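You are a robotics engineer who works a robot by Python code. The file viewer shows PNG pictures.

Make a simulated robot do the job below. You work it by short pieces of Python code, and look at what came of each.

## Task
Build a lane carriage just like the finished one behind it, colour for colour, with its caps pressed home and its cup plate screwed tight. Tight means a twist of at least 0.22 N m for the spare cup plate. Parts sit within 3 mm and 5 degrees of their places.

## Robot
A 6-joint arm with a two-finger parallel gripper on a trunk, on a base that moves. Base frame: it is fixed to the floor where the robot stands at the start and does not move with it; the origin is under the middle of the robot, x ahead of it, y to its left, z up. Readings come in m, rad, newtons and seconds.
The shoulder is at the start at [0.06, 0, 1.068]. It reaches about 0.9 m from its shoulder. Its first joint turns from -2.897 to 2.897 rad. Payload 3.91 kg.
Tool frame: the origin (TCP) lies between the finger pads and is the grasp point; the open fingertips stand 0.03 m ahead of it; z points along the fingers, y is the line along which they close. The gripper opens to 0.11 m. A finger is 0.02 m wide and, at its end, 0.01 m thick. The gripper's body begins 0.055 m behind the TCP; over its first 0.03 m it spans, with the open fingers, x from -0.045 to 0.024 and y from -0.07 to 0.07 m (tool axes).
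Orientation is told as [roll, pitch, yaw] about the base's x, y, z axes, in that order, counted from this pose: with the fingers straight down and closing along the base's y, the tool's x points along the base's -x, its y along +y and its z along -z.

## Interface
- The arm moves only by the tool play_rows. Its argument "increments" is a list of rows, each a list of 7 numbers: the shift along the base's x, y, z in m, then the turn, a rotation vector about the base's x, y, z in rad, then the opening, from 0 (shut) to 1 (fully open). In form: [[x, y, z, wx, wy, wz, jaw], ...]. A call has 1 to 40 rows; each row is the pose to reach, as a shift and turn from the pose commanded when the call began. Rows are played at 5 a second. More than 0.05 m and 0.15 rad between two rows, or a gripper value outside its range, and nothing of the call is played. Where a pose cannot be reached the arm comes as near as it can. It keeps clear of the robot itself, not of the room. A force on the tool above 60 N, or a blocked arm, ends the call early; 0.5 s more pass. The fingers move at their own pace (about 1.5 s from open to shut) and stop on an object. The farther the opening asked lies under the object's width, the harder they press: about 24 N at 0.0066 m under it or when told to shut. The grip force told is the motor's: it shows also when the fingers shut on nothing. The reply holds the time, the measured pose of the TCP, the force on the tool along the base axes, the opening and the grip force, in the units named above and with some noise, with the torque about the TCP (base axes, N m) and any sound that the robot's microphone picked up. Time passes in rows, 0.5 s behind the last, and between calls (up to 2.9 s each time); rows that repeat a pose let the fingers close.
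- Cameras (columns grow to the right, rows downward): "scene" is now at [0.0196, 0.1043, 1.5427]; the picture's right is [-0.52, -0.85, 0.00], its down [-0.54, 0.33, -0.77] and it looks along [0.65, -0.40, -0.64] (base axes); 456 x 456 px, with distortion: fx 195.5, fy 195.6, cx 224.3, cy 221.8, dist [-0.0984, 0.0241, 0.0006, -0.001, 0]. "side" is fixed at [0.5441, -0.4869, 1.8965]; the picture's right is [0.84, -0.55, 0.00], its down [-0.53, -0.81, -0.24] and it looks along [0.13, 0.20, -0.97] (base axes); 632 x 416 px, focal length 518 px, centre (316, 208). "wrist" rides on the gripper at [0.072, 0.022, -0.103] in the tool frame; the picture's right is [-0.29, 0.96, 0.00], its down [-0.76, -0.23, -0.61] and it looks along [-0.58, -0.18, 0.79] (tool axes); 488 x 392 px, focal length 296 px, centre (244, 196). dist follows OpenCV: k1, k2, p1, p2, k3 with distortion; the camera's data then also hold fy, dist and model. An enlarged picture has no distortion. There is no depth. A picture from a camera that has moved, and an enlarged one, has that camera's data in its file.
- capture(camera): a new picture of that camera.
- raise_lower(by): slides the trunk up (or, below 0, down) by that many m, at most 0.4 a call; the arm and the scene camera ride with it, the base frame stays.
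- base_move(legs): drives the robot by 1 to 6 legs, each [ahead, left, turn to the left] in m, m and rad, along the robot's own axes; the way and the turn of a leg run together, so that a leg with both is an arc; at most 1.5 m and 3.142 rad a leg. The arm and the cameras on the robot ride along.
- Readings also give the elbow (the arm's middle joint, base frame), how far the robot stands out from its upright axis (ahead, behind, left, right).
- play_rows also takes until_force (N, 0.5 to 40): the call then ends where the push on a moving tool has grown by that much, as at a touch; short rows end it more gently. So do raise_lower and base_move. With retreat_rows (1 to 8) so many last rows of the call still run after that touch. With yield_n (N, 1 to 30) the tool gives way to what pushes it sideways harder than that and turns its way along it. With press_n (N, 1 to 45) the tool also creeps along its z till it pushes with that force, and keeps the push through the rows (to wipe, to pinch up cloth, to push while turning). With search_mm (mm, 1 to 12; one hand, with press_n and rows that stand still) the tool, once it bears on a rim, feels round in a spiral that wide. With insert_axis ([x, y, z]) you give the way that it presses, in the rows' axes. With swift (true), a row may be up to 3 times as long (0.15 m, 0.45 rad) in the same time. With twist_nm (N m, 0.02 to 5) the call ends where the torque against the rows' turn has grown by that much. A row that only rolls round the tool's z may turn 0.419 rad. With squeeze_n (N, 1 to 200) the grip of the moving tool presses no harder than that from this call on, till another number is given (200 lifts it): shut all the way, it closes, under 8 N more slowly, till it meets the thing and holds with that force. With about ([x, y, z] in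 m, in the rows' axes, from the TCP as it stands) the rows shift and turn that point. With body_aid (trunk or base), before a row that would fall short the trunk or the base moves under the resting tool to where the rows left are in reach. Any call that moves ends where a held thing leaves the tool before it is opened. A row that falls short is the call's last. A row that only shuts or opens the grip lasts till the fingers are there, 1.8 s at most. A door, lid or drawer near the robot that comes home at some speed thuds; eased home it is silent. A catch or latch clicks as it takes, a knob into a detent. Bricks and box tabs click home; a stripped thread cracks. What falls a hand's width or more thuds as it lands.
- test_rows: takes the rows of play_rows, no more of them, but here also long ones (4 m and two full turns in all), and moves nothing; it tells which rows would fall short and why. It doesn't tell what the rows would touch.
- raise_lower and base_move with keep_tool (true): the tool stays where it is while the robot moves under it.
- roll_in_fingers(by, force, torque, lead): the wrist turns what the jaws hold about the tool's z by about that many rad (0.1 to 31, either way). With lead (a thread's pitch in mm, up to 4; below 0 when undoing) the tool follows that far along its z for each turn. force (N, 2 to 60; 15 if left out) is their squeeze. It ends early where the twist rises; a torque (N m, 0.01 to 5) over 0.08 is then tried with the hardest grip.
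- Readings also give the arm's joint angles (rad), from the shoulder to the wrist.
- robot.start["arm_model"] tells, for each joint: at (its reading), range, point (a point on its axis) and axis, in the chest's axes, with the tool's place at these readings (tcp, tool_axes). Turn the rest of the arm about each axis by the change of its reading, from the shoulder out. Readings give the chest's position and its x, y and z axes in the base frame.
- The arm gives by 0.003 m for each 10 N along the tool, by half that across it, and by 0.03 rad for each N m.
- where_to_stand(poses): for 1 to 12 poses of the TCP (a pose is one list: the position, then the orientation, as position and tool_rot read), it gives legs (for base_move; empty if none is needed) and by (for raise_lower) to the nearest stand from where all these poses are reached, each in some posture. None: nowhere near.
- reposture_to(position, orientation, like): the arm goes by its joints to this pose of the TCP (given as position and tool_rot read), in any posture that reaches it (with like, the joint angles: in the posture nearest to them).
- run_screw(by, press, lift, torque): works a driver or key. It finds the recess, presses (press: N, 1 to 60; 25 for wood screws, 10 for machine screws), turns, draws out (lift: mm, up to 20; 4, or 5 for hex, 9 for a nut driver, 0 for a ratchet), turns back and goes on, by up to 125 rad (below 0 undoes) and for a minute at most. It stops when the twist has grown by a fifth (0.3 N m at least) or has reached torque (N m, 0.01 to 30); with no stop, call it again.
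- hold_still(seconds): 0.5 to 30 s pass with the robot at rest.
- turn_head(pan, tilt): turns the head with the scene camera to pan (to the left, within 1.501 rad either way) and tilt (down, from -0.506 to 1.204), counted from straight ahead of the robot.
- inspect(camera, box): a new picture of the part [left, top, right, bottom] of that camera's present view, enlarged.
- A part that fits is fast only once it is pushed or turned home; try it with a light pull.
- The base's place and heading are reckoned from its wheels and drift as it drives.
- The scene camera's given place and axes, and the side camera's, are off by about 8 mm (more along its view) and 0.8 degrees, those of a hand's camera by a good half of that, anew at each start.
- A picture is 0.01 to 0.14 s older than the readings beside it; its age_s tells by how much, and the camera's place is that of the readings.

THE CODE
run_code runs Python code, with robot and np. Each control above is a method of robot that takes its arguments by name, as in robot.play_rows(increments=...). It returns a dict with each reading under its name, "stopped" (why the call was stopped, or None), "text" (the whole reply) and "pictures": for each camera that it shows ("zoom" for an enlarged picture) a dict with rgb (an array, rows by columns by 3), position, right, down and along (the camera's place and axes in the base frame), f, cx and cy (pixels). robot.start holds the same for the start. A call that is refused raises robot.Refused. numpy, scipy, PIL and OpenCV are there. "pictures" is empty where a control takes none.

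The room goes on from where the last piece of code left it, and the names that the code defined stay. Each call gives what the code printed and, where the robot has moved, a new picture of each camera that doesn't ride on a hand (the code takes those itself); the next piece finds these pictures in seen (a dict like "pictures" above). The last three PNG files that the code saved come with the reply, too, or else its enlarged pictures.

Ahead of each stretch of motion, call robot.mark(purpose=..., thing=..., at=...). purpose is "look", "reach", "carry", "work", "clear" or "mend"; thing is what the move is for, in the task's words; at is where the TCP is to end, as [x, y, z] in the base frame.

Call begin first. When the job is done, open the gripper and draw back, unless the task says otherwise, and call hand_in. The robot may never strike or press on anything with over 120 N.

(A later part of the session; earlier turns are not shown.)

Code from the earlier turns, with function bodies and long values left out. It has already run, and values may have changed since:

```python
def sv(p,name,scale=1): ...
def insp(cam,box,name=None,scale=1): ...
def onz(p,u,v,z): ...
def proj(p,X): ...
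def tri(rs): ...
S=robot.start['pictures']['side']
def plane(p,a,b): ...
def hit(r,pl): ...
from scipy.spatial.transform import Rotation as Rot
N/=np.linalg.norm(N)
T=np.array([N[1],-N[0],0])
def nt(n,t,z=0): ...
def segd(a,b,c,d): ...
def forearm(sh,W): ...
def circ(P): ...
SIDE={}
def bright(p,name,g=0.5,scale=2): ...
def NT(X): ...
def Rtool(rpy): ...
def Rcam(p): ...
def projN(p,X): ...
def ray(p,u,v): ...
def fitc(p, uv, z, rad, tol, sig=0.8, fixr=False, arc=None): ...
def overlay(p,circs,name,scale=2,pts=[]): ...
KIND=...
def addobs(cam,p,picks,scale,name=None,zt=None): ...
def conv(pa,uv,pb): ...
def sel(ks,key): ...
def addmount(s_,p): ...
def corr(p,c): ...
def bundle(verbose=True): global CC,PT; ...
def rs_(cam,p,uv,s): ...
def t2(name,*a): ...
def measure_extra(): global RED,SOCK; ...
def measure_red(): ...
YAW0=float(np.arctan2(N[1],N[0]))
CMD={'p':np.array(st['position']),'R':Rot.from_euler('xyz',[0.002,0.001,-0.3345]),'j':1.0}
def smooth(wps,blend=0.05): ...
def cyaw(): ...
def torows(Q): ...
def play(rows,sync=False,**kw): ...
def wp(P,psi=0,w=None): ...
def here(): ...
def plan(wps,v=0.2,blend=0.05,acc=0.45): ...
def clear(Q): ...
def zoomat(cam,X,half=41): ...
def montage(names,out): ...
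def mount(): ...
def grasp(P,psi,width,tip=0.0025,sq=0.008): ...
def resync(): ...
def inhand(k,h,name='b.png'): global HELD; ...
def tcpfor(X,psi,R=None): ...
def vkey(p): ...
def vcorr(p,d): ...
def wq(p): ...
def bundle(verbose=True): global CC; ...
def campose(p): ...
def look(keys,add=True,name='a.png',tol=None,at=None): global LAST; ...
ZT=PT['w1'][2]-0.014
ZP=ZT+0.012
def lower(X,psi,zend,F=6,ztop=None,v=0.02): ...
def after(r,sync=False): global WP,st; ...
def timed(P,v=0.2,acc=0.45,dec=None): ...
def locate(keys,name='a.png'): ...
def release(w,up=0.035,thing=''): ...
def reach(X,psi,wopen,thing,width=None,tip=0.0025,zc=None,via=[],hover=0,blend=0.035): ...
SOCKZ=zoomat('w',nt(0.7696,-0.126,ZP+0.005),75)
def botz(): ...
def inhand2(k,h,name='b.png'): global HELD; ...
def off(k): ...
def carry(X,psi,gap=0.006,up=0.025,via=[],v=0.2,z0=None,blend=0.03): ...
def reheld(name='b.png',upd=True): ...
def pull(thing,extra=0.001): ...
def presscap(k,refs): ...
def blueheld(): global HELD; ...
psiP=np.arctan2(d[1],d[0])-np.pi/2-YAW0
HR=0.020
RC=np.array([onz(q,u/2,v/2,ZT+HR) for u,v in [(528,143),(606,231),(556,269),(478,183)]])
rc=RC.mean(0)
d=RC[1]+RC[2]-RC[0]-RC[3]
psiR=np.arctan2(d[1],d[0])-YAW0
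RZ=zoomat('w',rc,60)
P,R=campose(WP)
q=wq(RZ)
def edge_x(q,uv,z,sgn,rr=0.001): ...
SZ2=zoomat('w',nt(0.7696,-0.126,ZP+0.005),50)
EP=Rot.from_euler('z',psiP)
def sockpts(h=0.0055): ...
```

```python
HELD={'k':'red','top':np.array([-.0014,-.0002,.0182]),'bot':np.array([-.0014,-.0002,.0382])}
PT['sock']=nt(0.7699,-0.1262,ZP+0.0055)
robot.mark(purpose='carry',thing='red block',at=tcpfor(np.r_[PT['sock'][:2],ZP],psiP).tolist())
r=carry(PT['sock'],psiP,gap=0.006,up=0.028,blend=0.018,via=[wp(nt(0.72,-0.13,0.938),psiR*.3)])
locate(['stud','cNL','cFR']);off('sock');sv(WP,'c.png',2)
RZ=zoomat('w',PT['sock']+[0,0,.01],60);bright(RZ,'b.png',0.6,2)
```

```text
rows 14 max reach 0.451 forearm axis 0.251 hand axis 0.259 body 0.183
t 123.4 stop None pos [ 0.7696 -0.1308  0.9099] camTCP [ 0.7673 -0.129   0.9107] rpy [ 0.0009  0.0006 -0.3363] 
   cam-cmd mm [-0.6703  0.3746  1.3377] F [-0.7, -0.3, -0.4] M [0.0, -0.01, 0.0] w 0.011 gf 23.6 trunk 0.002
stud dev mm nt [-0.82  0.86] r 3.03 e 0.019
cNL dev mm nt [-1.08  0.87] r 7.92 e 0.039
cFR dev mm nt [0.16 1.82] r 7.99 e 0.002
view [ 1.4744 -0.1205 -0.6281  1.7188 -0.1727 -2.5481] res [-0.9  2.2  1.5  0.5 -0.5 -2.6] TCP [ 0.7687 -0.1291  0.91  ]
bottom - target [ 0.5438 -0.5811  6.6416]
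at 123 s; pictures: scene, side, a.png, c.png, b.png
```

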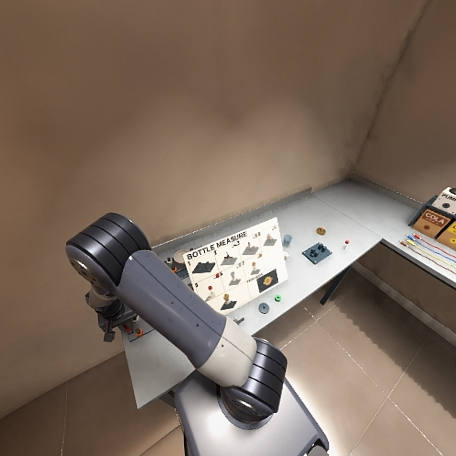

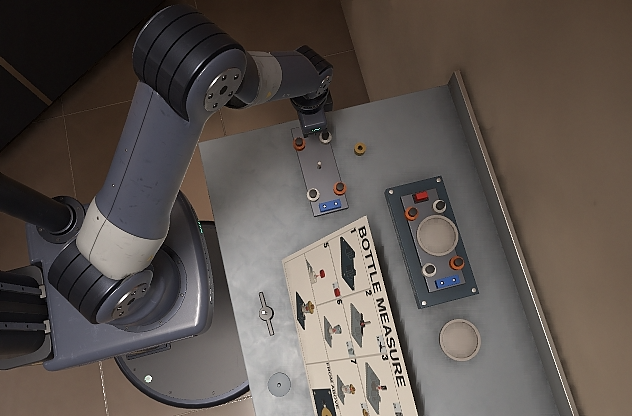

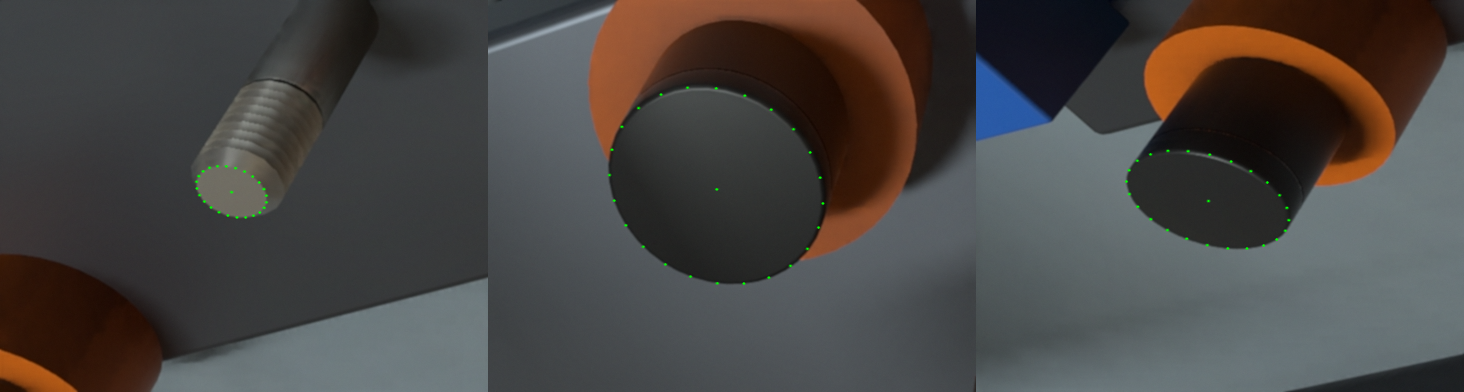

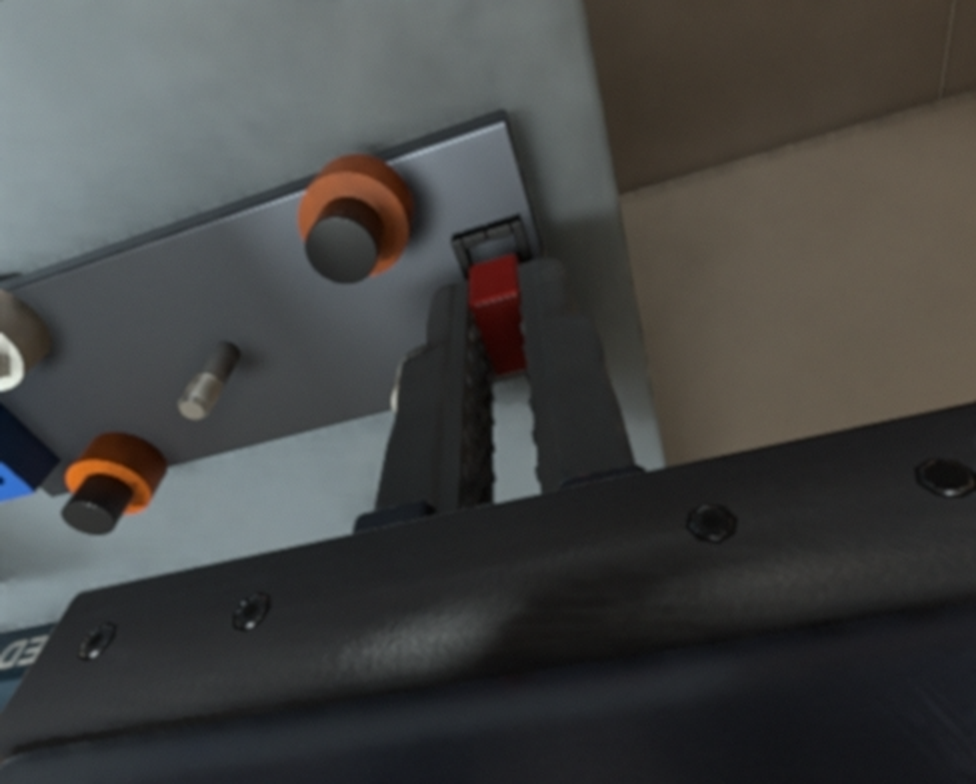

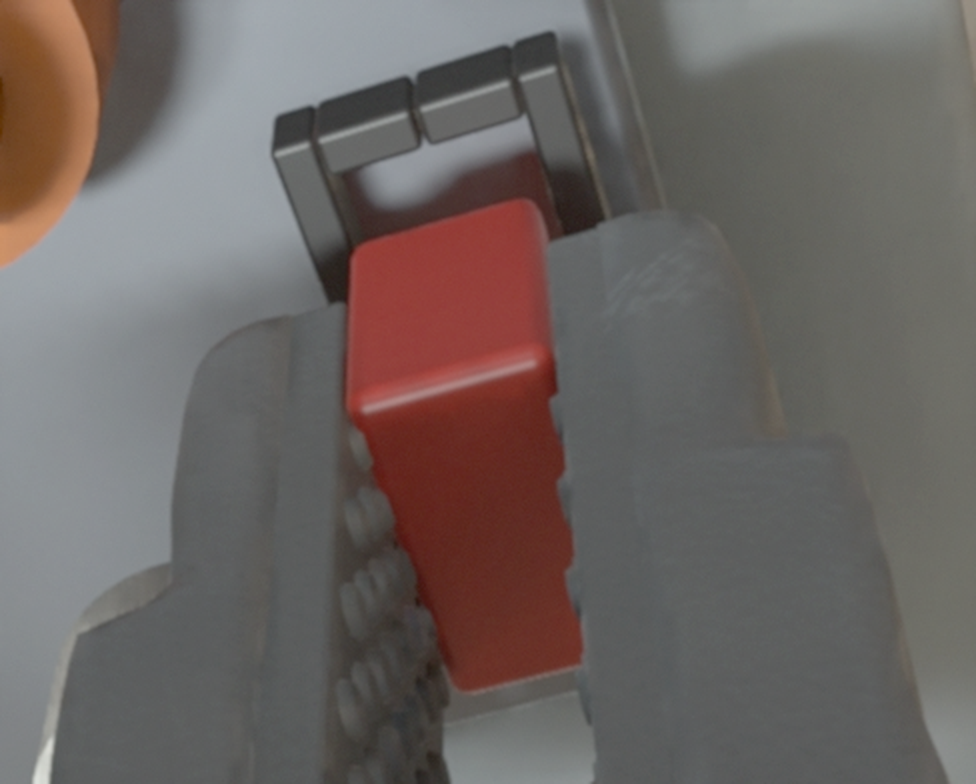

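```python
q=wq(RZ);c2=[onz(q,u/2,v/2,ZP+.0055) for u,v in [(272,153),(560,65)]];print([NT(x) for x in c2])
m=np.mean(c2,0)+EP.apply(N*.0143);print(NT(m),NT(PT['sock']))
assert np.linalg.norm(m-PT['sock'])<0.001
PT['sock']=m;off('sock')
r=lower(PT['sock'],psiP,ZP-0.0015,F=5,v=0.01,ztop=PT['sock'][2])
locate(['stud','cNL']);off('sock');bright(zoomat('w',PT['sock']+[0,0,.005],60),'b.png',0.6,2)
```

```text
[array([ 0.7553, -0.1171,  0.8652]), array([ 0.7553, -0.1361,  0.8652])]
[ 0.7696 -0.1266  0.8652] [ 0.7699 -0.1262  0.8652]
bottom - target [ 0.8357 -0.2295  6.6416]
t 125.8 stop stopped in row 8: the force on the tool changed by as much as was aske pos [ 0.7684 -0.1296  0.8995] camTCP [ 0.7666 -0.1294  0.8983] rpy [ 0.      0.0007 -0.3365] 
   cam-cmd mm [-1.2619 -0.3485  1.8482] F [-0.2, 0.5, -0.1] M [0.01, 0.03, -0.02] w 0.011 gf 23.8 trunk 0.001
    ["stopped in row 8: the force on the tool changed by as much as was asked; the commanded pose now lies on the row's line, as far along as the tool got"]
bottom at [ -1.0696   0.8335 860.0512]
stud dev mm nt [-0.14  0.98] r 3.02 e 0.019
cNL dev mm nt [-0.29  1.23] r 7.90 e 0.037
view [ 0.553   1.1298  0.2263  0.2322 -0.1767 -0.8039] res [-0.8 -0.5  1.   0.4] TCP [ 0.7671 -0.1283  0.8985]
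bottom - target [-0.918  -0.3945 -4.9243]
at 126 s; pictures: scene, side, a.png, b.png
```

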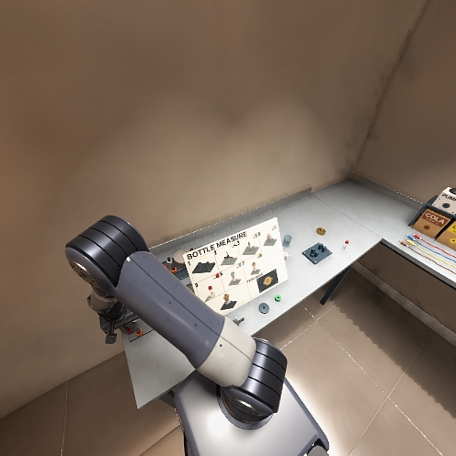

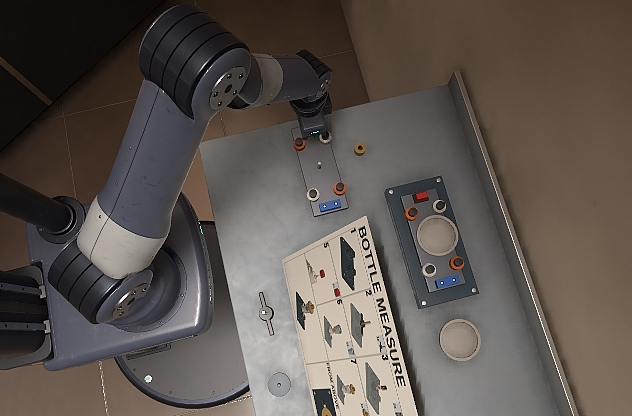

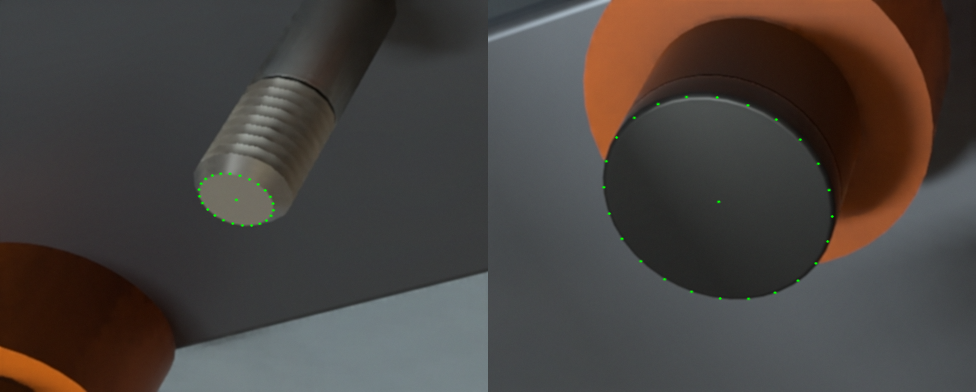

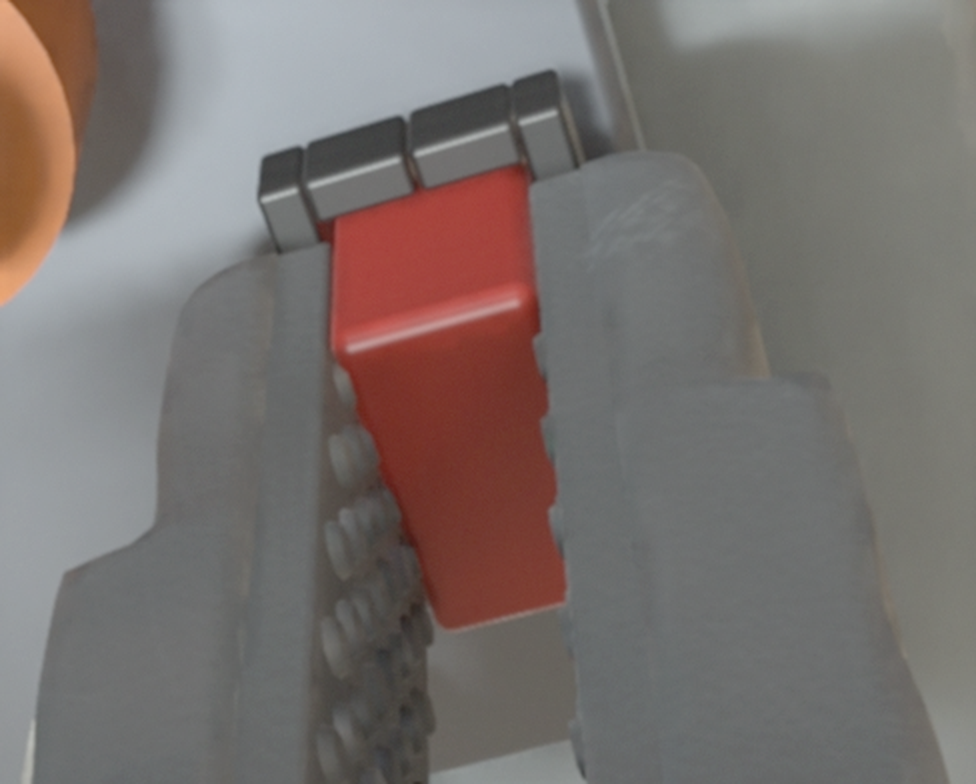

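```python
release(0.022,up=0.034,thing='red block')
resync();robot.mark(purpose='reach',thing='brass spacer',at=[*map(float,PT['brass'][:2]),ZT+0.035])
Q=plan([wp(CMD['p']+[0,0,.015]+N*.015),wp(np.r_[PT['brass'][:2],0.958],0,0.042)],blend=0.02);clear(Q)
r=play(torows(Q));sv(WP,'a.png',1.5)
UND=zoomat('w',nt(0.947,0.171,0.905),55);bright(UND,'b.png',0.55,2)
```

```text
t 127.2 stop None pos [ 0.7681 -0.1294  0.9316] camTCP [ 0.7666 -0.1295  0.9312] rpy [ 0.0004  0.     -0.337 ] 
   cam-cmd mm [-0.4789 -1.1149 -1.2888] F [-1.2, 0.4, 0.1] M [0.0, 0.01, -0.01] w 0.0221 gf 0.0 trunk 0.001
rows 7 max reach 0.503 forearm axis 0.197 hand axis 0.204 body 0.130
t 129.1 stop None pos [ 0.8373 -0.2268  0.9589] camTCP [ 0.8355 -0.2254  0.9583] rpy [ 0.0006 -0.004  -0.3309] 
   cam-cmd mm [-0.2275  0.043   0.275 ] F [0.2, 0.0, 0.0] M [0.03, 0.0, -0.01] w 0.0427 gf 0.1 trunk 0.001
at 129 s; pictures: scene, side, a.png, b.png
```

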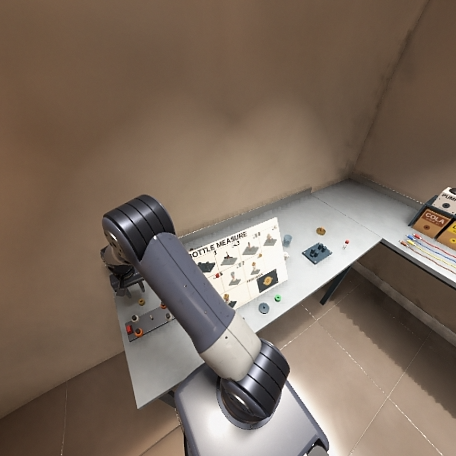

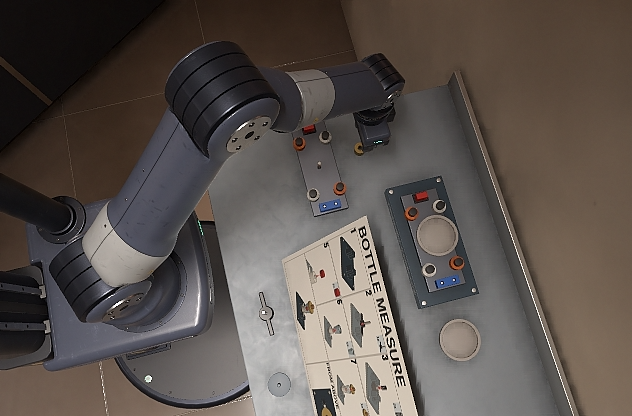

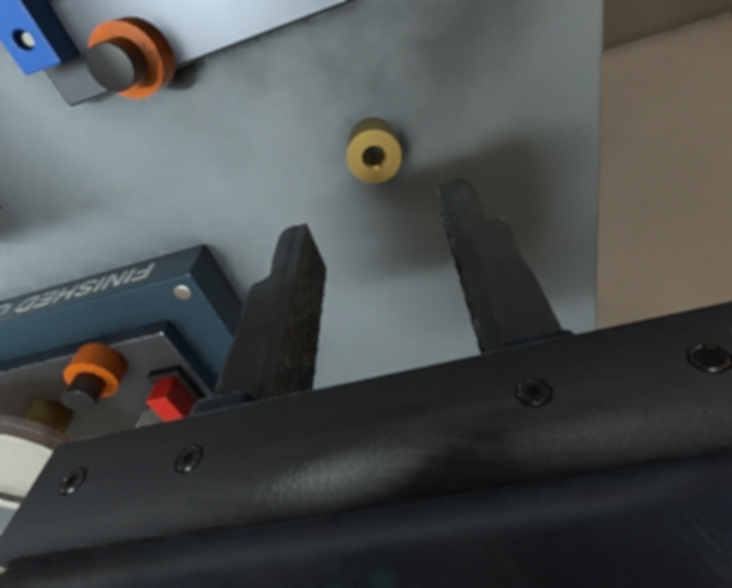

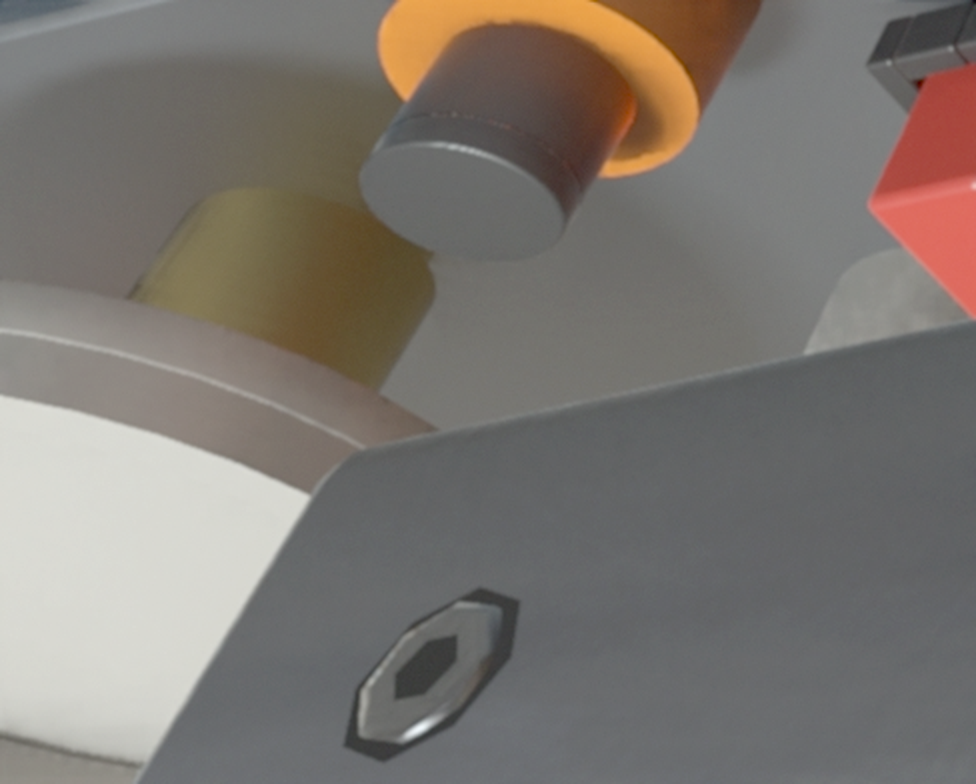

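```python
KIND['brass']=(.018,.01199)
locate(['brass','cFR'])
r=grasp(PT['brass'],0,0.008,tip=0.005)
assert 0.021<r['width']<0.025
inhand2('brass',0.018)
robot.mark(purpose='carry',thing='brass spacer',at=tcpfor(np.r_[PT['stud'][:2],ZP],0).tolist())
r=carry(PT['stud'],0,up=0.018,gap=0.006,blend=0.025)
locate(['cNL','cFL','cNR','cFR']);reheld();sv(WP,'c.png',1.5);off('stud')
```

```text
brass dev mm nt [-0.56  0.2 ] r 12.02 e 0.002
cFR dev mm nt [-0.73  0.59] r 7.86 e 0.039
view [ 0.7293 -0.0922 -0.6523  0.0629 -0.4225 -0.2547] res [-0.2  0.2  0.3 -0.2] TCP [ 0.8363 -0.2255  0.9576]
t 131.7 stop None pos [ 0.8373 -0.2254  0.8826] camTCP [ 0.8359 -0.2243  0.884 ] rpy [-0.0013 -0.0017 -0.3301] 
   cam-cmd mm [0.226  1.1872 1.2488] F [-0.3, 0.1, 0.1] M [0.04, -0.04, -0.01] w 0.0232 gf 24.0 trunk 0.001
    ['mean force: [0.03, 0.23, -0.02]']
brass dev mm nt [ 0.75 -0.99] r 12.01 e 0.006
depth corr mm [-0.1242  0.0803  0.2307]
in hand top [-0.0008 -0.0002  0.018 ] bot [-0.0008 -0.0001  0.036 ]
rows 9 max reach 0.503 forearm axis 0.176 hand axis 0.174 body 0.102
t 133.9 stop None pos [ 0.7399 -0.2141  0.9296] camTCP [ 0.7386 -0.2135  0.9292] rpy [-0.002  -0.0003 -0.3299] 
   cam-cmd mm [-1.5806 -1.7233 -0.536 ] F [-0.8, -0.9, -0.1] M [0.0, 0.0, -0.01] w 0.0232 gf 24.1 trunk 0.001
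cNL dev mm nt [-1.09  1.51] r 7.88 e 0.036
cFL dev mm nt [-0.9   1.29] r 7.90 e 0.034
cNR dev mm nt [-0.45  2.08] r 7.90 e 0.038
cFR dev mm nt [-0.32  1.68] r 7.86 e 0.038
view [ 1.3635  1.105  -0.5249  1.3947 -1.0747 -2.9893] res [ 0.5  0.9 -0.1  0.6  0.6 -1.5 -0.7 -0. ] TCP [ 0.7399 -0.2124  0.9286]
brass dev mm nt [-0.05  0.01] r 11.95 e 0.033
top by radius [-1.0019 -0.2344 18.4466] at old depth [-0.7385 -0.1692 18.0212] old [-0.7876 -0.159  18.0213]
bottom - target [0.2317 0.792  4.5185]
at 134 s; pictures: scene, side, a.png, b.png, c.png
```

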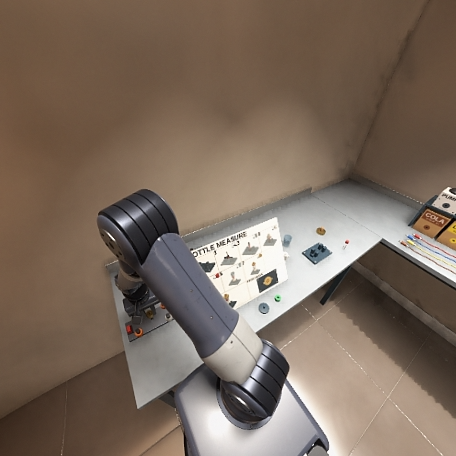

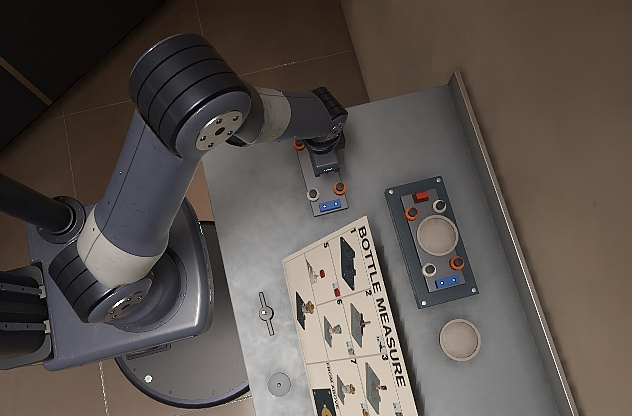

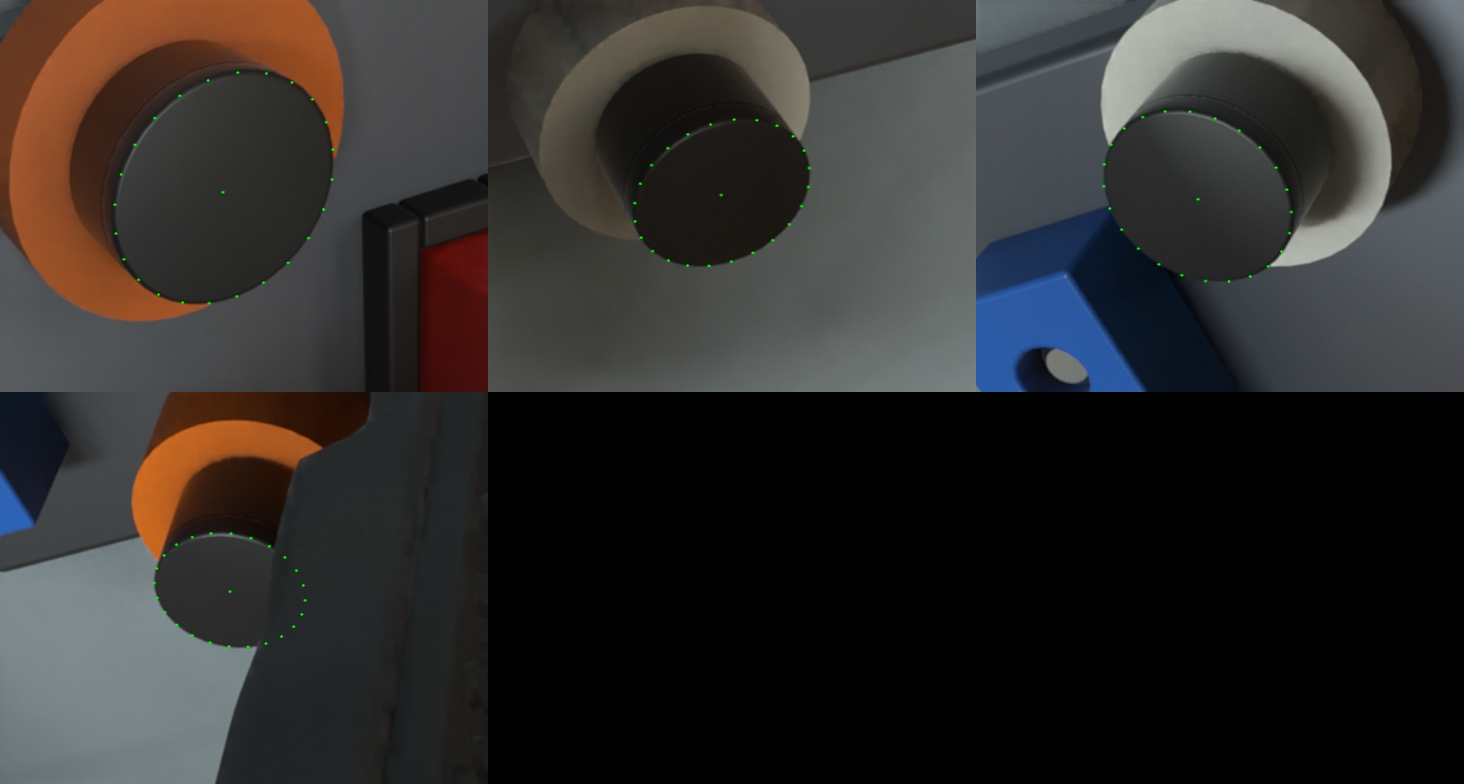

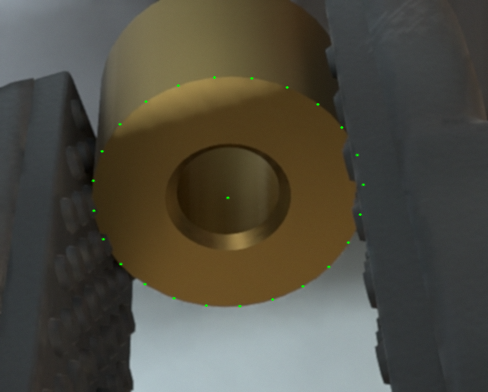

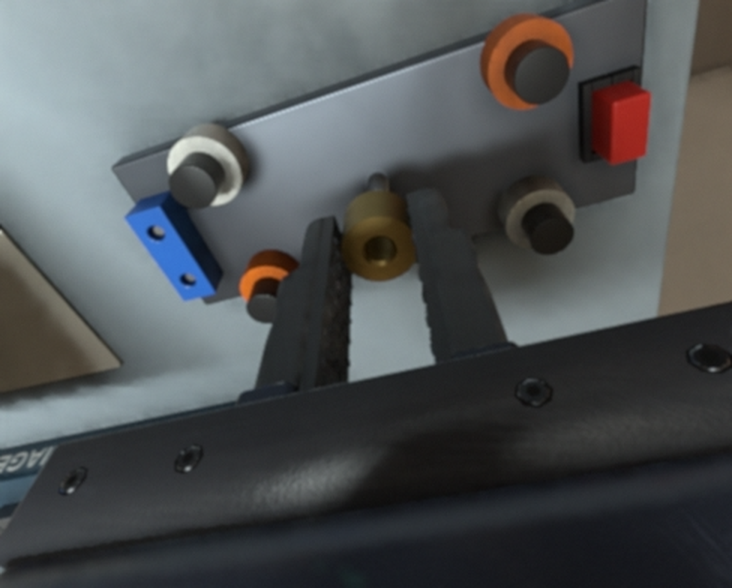

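```python
r=lower(PT['stud'],0,ZP-0.001,F=4)
locate(['stud','cNL','cFL','cNR']);off('stud');sv(WP,'b.png',1.5)
assert botz()<ZP+0.0025
a=fitc(corr(SIDE['cup'],CC['side']),conv(S,(460.3,340),SIDE['cup']),ZT+0.024,0.0395,.002);PT['cup']=a[3];KIND['cup']=(.024,.0394);print(a[1:],NT(a[3]))
release(0.040,up=0.034,thing='brass spacer')
resync();robot.mark(purpose='reach',thing='cup plate',at=[*map(float,PT['cup'][:2]),ZT+0.044])
Q=plan([wp(nt(0.80,-0.035,0.965),0,0.05),wp(nt(0.945,0.03,0.995),0,0.075),wp(np.r_[PT['cup'][:2],0.995],0,0.096),wp(np.r_[PT['cup'][:2],0.925],0,0.096)],blend=0.05);o=clear(Q)
assert o[:,1].min()>0.07 and o[:,3].min()>0.03
r=play(torows(Q));sv(WP,'c.png',2)
```

```text
t 136.1 stop None pos [ 0.7399 -0.2128  0.8959] camTCP [ 0.7391 -0.2113  0.8955] rpy [-0.0023  0.0003 -0.3308] 
   cam-cmd mm [-0.8894  0.2533  0.378 ] F [0.6, -0.3, -0.3] M [0.02, 0.02, -0.01] w 0.0232 gf 23.5 trunk 0.001
bottom at [ -0.9675   0.1169 859.0795]
stud dev mm nt [-0.86 -0.06] r 3.01 e 0.032
cNL dev mm nt [-0.8  -0.04] r 7.87 e 0.038
cFL dev mm nt [-0.69 -0.23] r 7.89 e 0.033
cNR dev mm nt [-0.25  0.3 ] r 7.89 e 0.032
view [ 0.6713 -0.2281 -0.1888  0.6397 -0.6562 -2.1656] res [ 0.6  2.2  0.2  0.2 -0.6 -0.1 -0.1 -2.3] TCP [ 0.7397 -0.2116  0.8953]
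bottom - target [ -0.2502   0.1603 -28.7797]
(np.float64(0.03938932513176078), np.float64(3.836426872344881e-05), array([ 0.7721, -0.6563,  0.8717])) [0.9431 0.3707 0.8717]
t 137.6 stop None pos [ 0.7404 -0.2123  0.9294] camTCP [ 0.739  -0.2116  0.931 ] rpy [ 0.0038 -0.0042 -0.3293] 
   cam-cmd mm [-0.7312  0.0299  1.6725] F [-0.4, -0.7, -0.1] M [0.02, -0.02, -0.04] w 0.0401 gf 0.1 trunk 0.001
rows 19 max reach 0.598 forearm axis 0.093 hand axis 0.149 body 0.059
t 142.6 stop None pos [ 0.774  -0.6567  0.9243] camTCP [ 0.7717 -0.6569  0.925 ] rpy [-0.0014  0.0019 -0.3278] 
   cam-cmd mm [-0.3964 -0.6254 -0.0077] F [0.3, -0.3, 0.2] M [-0.01, 0.02, -0.02] w 0.0962 gf 0.0 trunk 0.001
at 143 s; pictures: scene, side, a.png, b.png, c.png
```

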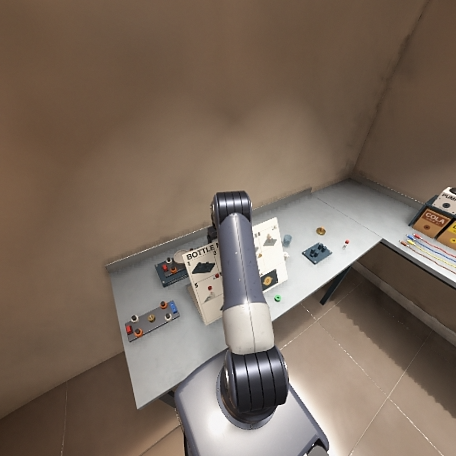

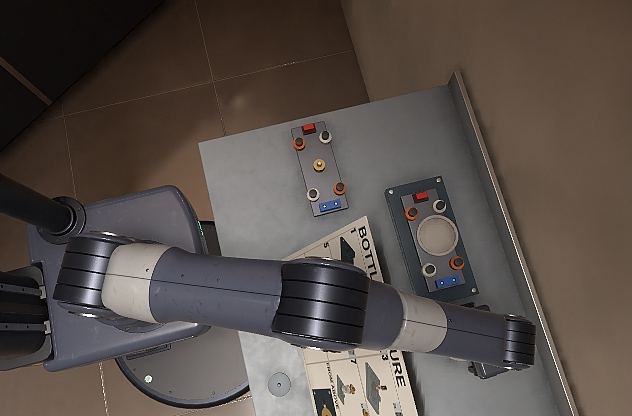

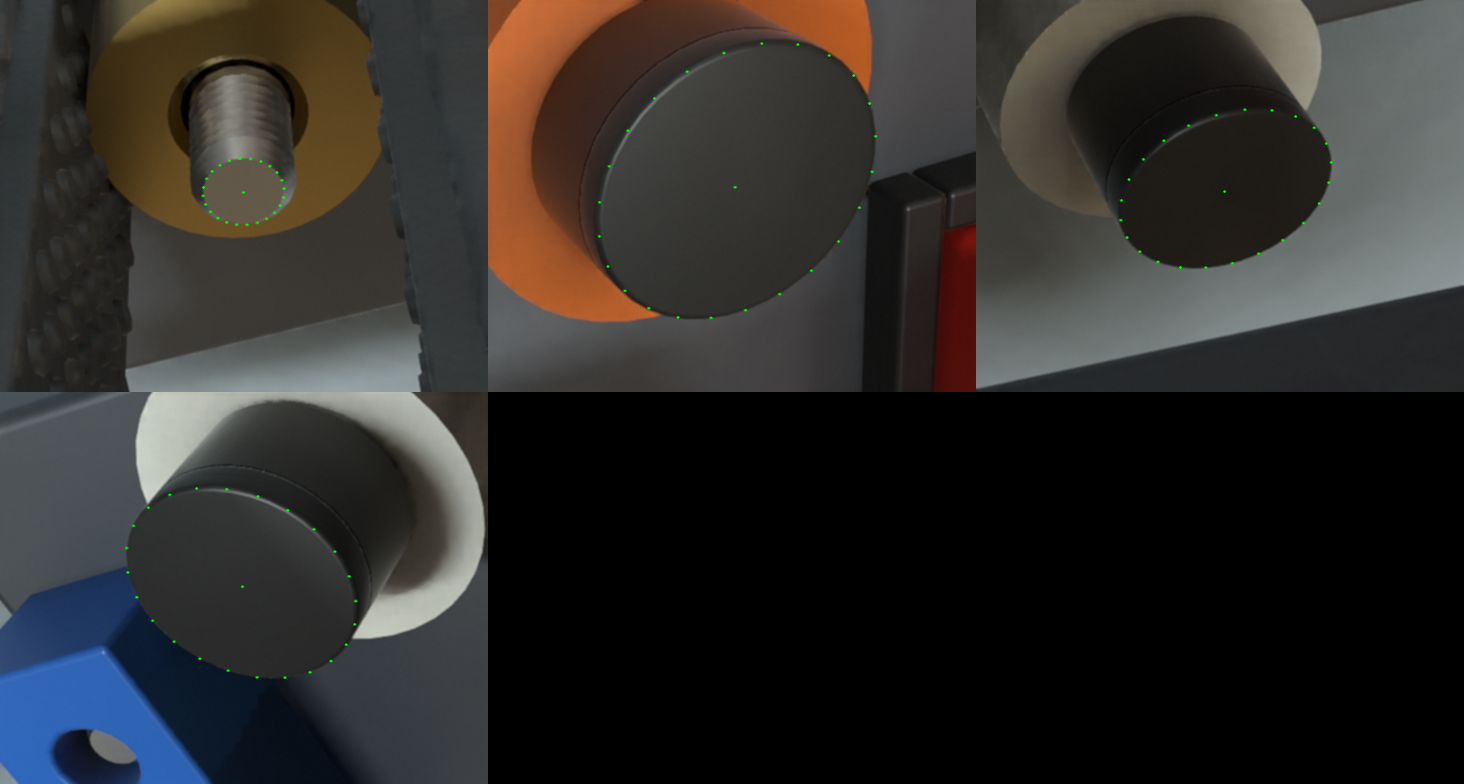

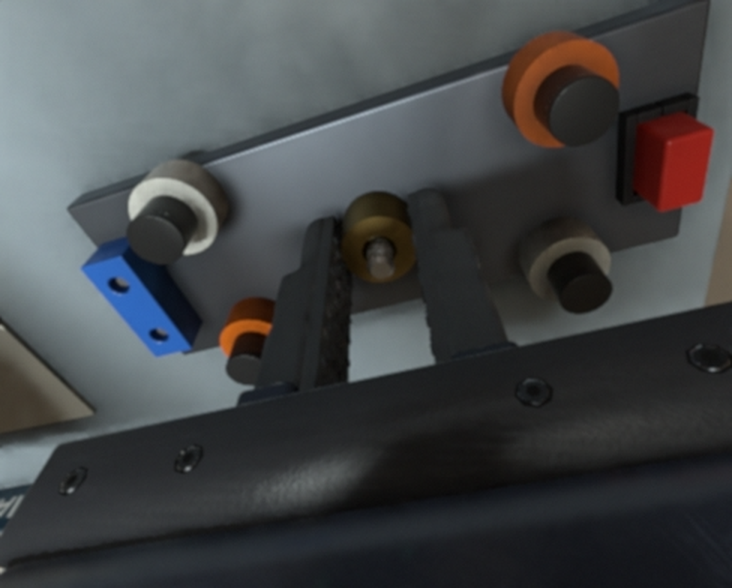

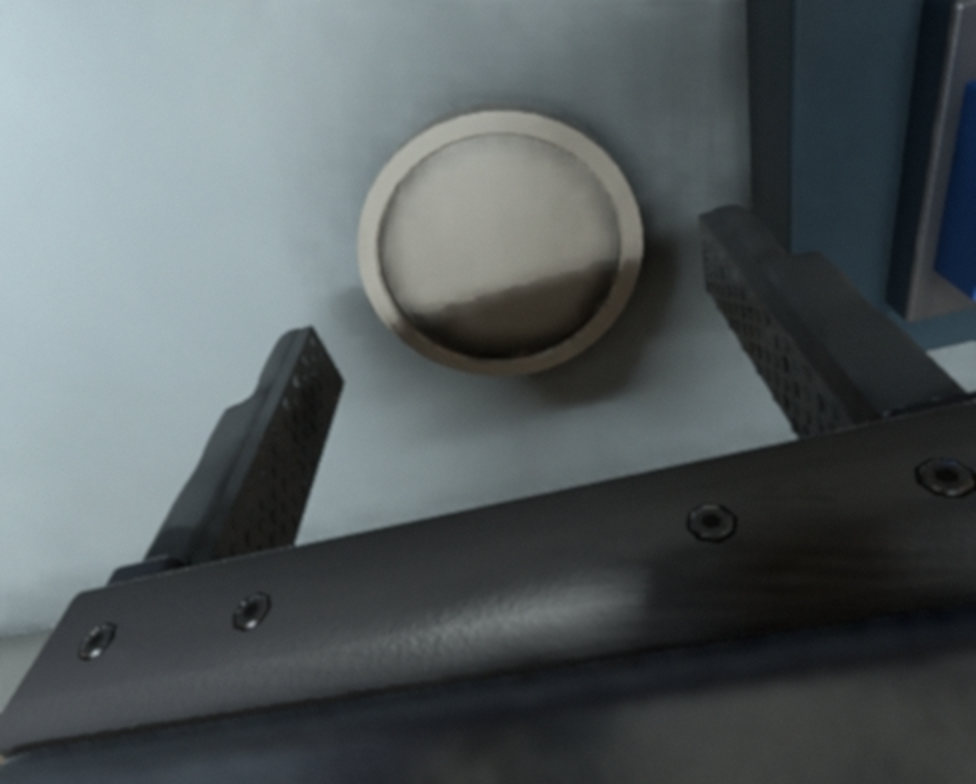

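```python
o=look(['cup'],add=False,tol=0.0012);c=wq(WP)['position'];Cw=c+(o['cup']-c)*0.0394/o['cup_r'];print('by radius',Cw,Cw[2]-ZT)
KIND['cupi']=(.024,.0343);o2_=look(['cupi'],add=False,at=PT['cup'],name='/tmp/x.png');print(o2_)
def stereo(X,rad):
    rs=[]
    for cam in ('side','sc1'):
        p=corr(zoomat(cam,X,52 if cam=='side' else 38),CC[cam]);u,r_,e,C=fitc(p,projN(p,X),X[2],rad,min(.0012,rad*.35));rs.append(ray(p,*u))
    return tri(rs)
for k in ['cNL','cFL','cNR','cFR']:
    X,e=stereo(PT[k],.0079);X2,e2=stereo(PT[k]-[0,0,.013],.013);print(k,NT(X),'cap above roller',round((X[2]-X2[2])*1e3,2),'roller above plate',round((X2[2]-ZP)*1e3,2))
for n_ in (0.919,0.9756):
    X0=nt(n_,0.1127,0.9168);X,e=stereo(X0,.0079);X2,e2=stereo(X-[0,0,.013],.013);print('fin',NT(X),round((X[2]-X2[2])*1e3,2),X2[2])
print('stud',stereo(PT['stud'],.003),PT['stud'],'spacer',stereo(PT['stud']-[0,0,.01],.012))
sv(zoomat('sc1',PT['stud'],38),'b.png',2.4);sv(zoomat('side',PT['stud'],80),'c.png',2)
```

```text
cup dev mm nt [-0.92  1.39] r 39.36 e 0.047
by radius [ 0.7708 -0.6573  0.8715] 0.023833424868152764
cupi dev mm nt [-1.71  1.28] r 33.80 e 0.070
{'cupi': array([ 0.7701, -0.6569,  0.8717]), 'cupi_r': np.float64(0.033802043355289)}
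cNL [ 0.7406 -0.0971  0.8871] cap above roller 13.37 roller above plate 13.99
cFL [ 0.7976 -0.0972  0.8871] cap above roller 13.28 roller above plate 14.09
cNR [0.7407 0.0187 0.8875] cap above roller 13.78 roller above plate 14.05
cFR [0.7976 0.0187 0.8871] cap above roller 13.54 roller above plate 13.84
fin [0.9189 0.1126 0.9171] 13.19 0.9039298338468515
fin [0.9756 0.1131 0.9176] 13.33 0.904253740981743
stud (array([ 0.7404, -0.2121,  0.8876]), [np.float64(3.05432814159046e-05), np.float64(3.0543281416071214e-05)]) [ 0.7409 -0.2121  0.8877] spacer (array([ 0.7404, -0.212 ,  0.878 ]), [np.float64(4.6879462586742874e-05), np.float64(4.687946258666495e-05)])
at 143 s; pictures: x.png, b.png, c.png
```

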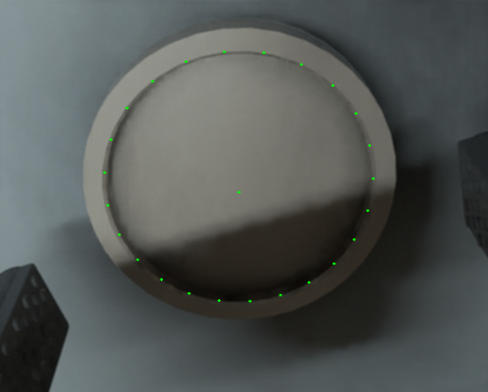

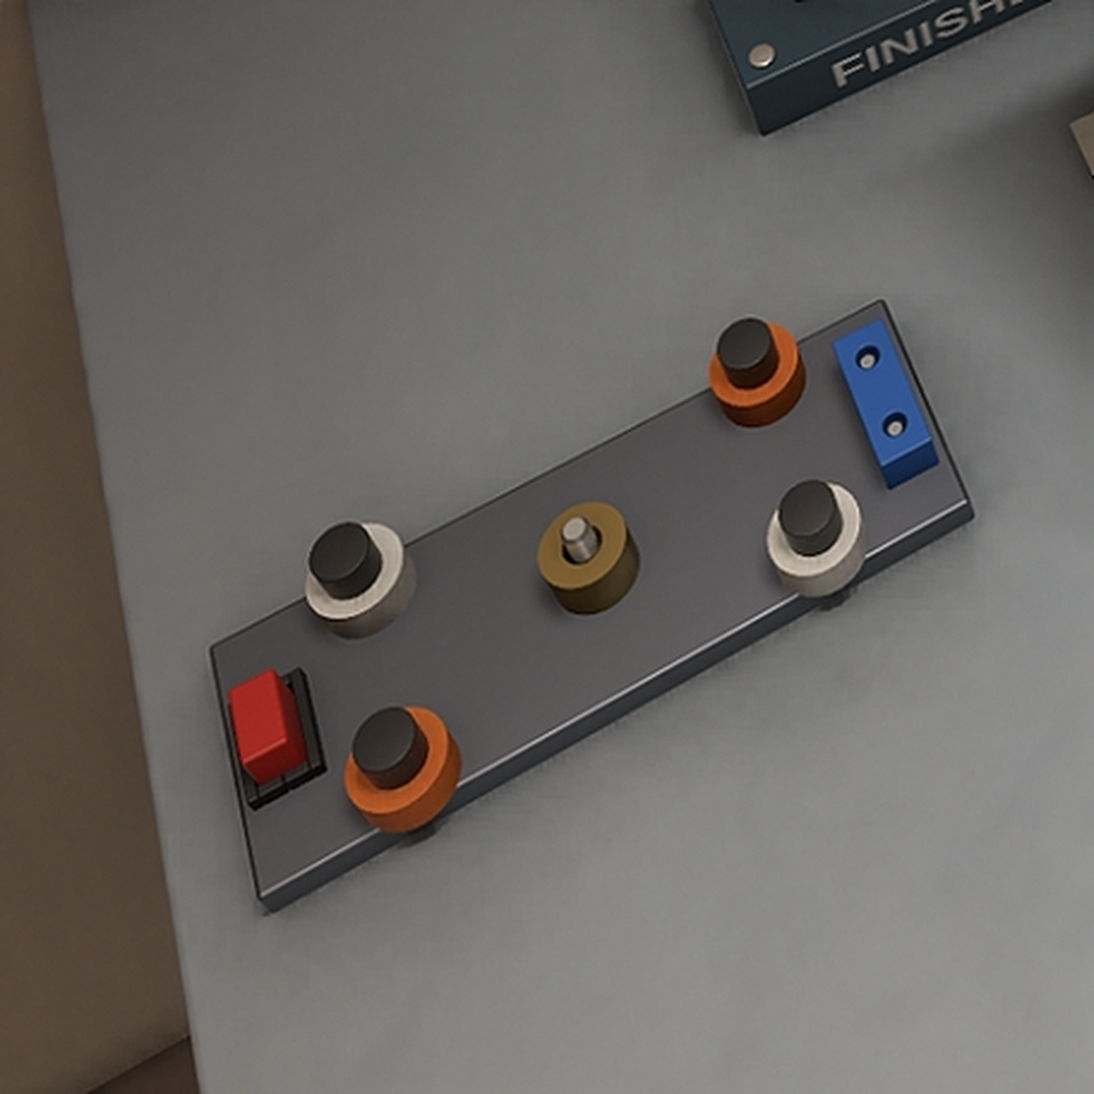

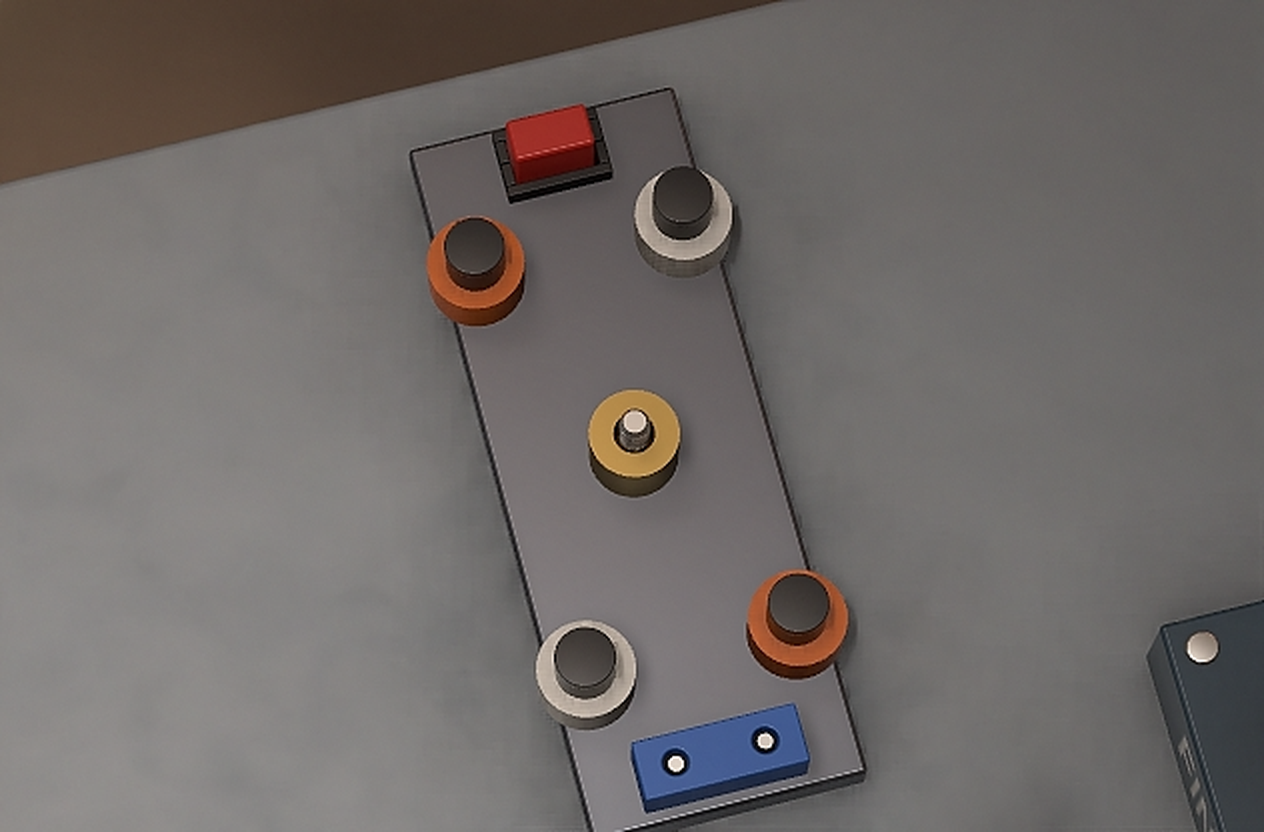

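```python
PT['cup']=Cw.copy();resync()
clear(np.array([wp(np.r_[Cw[:2],ZT+0.0415])]))
r=grasp(Cw-N*0.0005,0,0.008,tip=0.0115)
inhand2('cup',0.024);sv(WP,'c.png',2)
```

```text
rows 1 max reach 0.598 forearm axis 0.069 hand axis 0.149 body 0.115
t 144.9 stop None pos [ 0.7716 -0.6581  0.8881] camTCP [ 0.772  -0.6569  0.8885] rpy [ 0.007  -0.0013 -0.328 ] 
   cam-cmd mm [ 1.6207  0.2764 -0.6574] F [0.7, -0.7, 0.1] M [-0.04, 0.02, -0.04] w 0.0781 gf 23.8 trunk 0.001
    ['mean force: [0.03, 0.02, 0.23]']
cup dev mm nt [ 1.47 -0.91] r 39.32 e 0.080
depth corr mm [ 0.1355 -0.0846 -0.2493]
in hand top [-0.0006 -0.      0.0172] bot [-0.0006 -0.0002  0.0412]
at 145 s; pictures: scene, side, b.png, c.png
```

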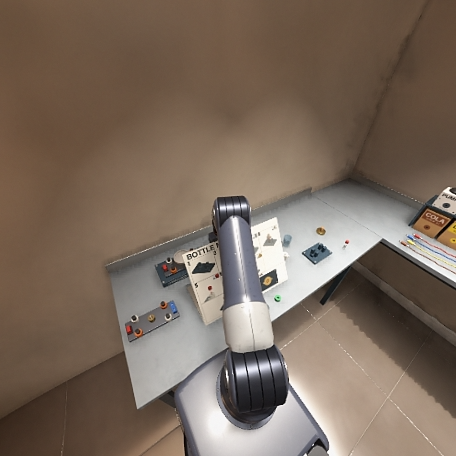

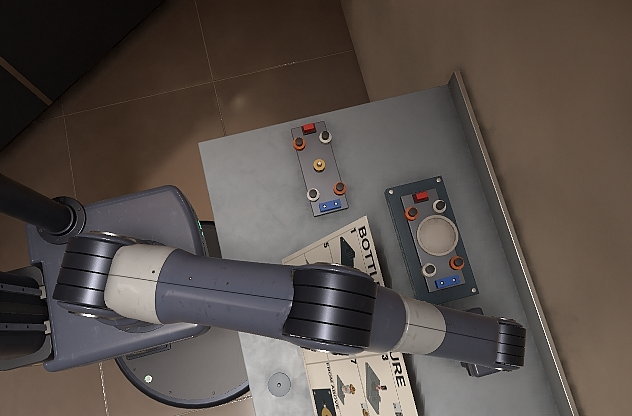

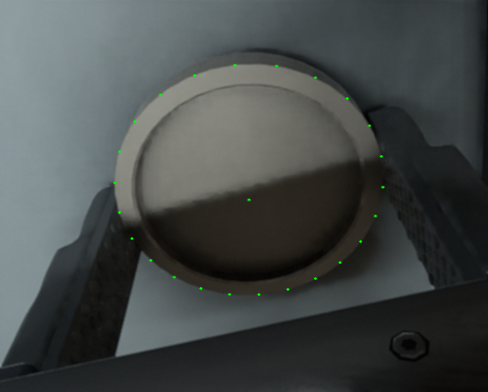

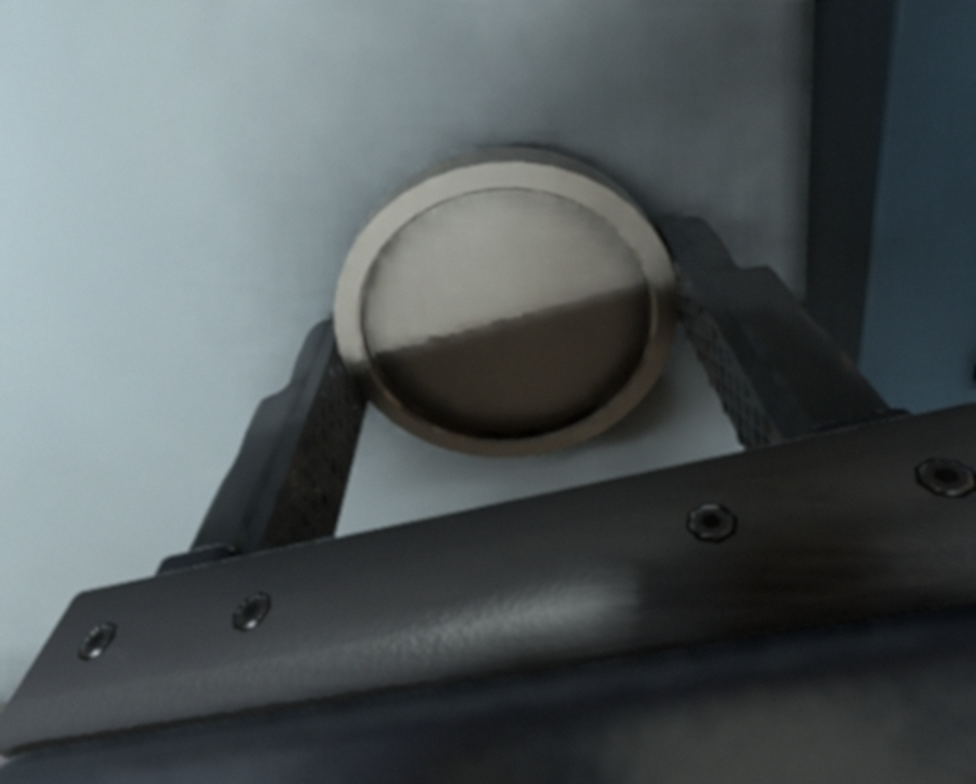

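```python
PSI=3.0
robot.mark(purpose='carry',thing='cup plate',at=tcpfor(PT['stud'],PSI).tolist())
resync();t=tcpfor(PT['stud']+[0,0,.006],PSI)
Q=plan([[*CMD['p'][:2],1.005,cyaw(),0],wp(nt(0.935,0.02,1.0),1.85),wp(np.r_[t[:2],t[2]+0.03],PSI),wp(t,PSI)],blend=0.04,v=0.17,acc=0.3);o=clear(Q)
assert o[:,3].min()>0.03
rows=torows(Q);tr=robot.test_rows(increments=rows)['text'];print(tr);assert tr.startswith('every')
r=play(rows);print([l for l in r['text'].split('\n') if 'allow' in l]);sv(WP,'c.png',2)
locate(['cFL','cFR']);reheld();off('stud')
```

```text
rows 29 max reach 0.599 forearm axis 0.073 hand axis 0.143 body 0.055
every row is in reach
t 151.6 stop None pos [ 0.7423 -0.2139  0.9344] camTCP [ 0.7406 -0.2131  0.9348] rpy [ 0.0052 -0.0039  2.6677] 
   cam-cmd mm [-0.7196 -0.5298 -0.0964] F [0.7, 0.2, -1.1] M [0.02, 0.02, -0.01] w 0.0781 gf 24.5 trunk 0.001
["joints allow a turn about the tool's z of: [5.585, -0.349]"]
cFL dev mm nt [-3.24 -0.45] r 7.93 e 0.068
cFR dev mm nt [-2.89  0.58] r 7.86 e 0.040
view [ 2.4542 -0.4989 -1.1949 -0.6748 -0.7727 -1.542 ] res [-0.4 -0.9  0.1  0.6] TCP [ 0.7432 -0.2136  0.9335]
cup dev mm nt [-0.01 -0.04] r 39.36 e 0.077
top by radius [-0.7084 -0.0844 17.3046] at old depth [-0.6337 -0.066  17.1846] old [-0.6164 -0.0249 17.1848]
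bottom - target [1.8887 0.4736 4.5125]
at 152 s; pictures: scene, side, c.png, a.png, b.png
```

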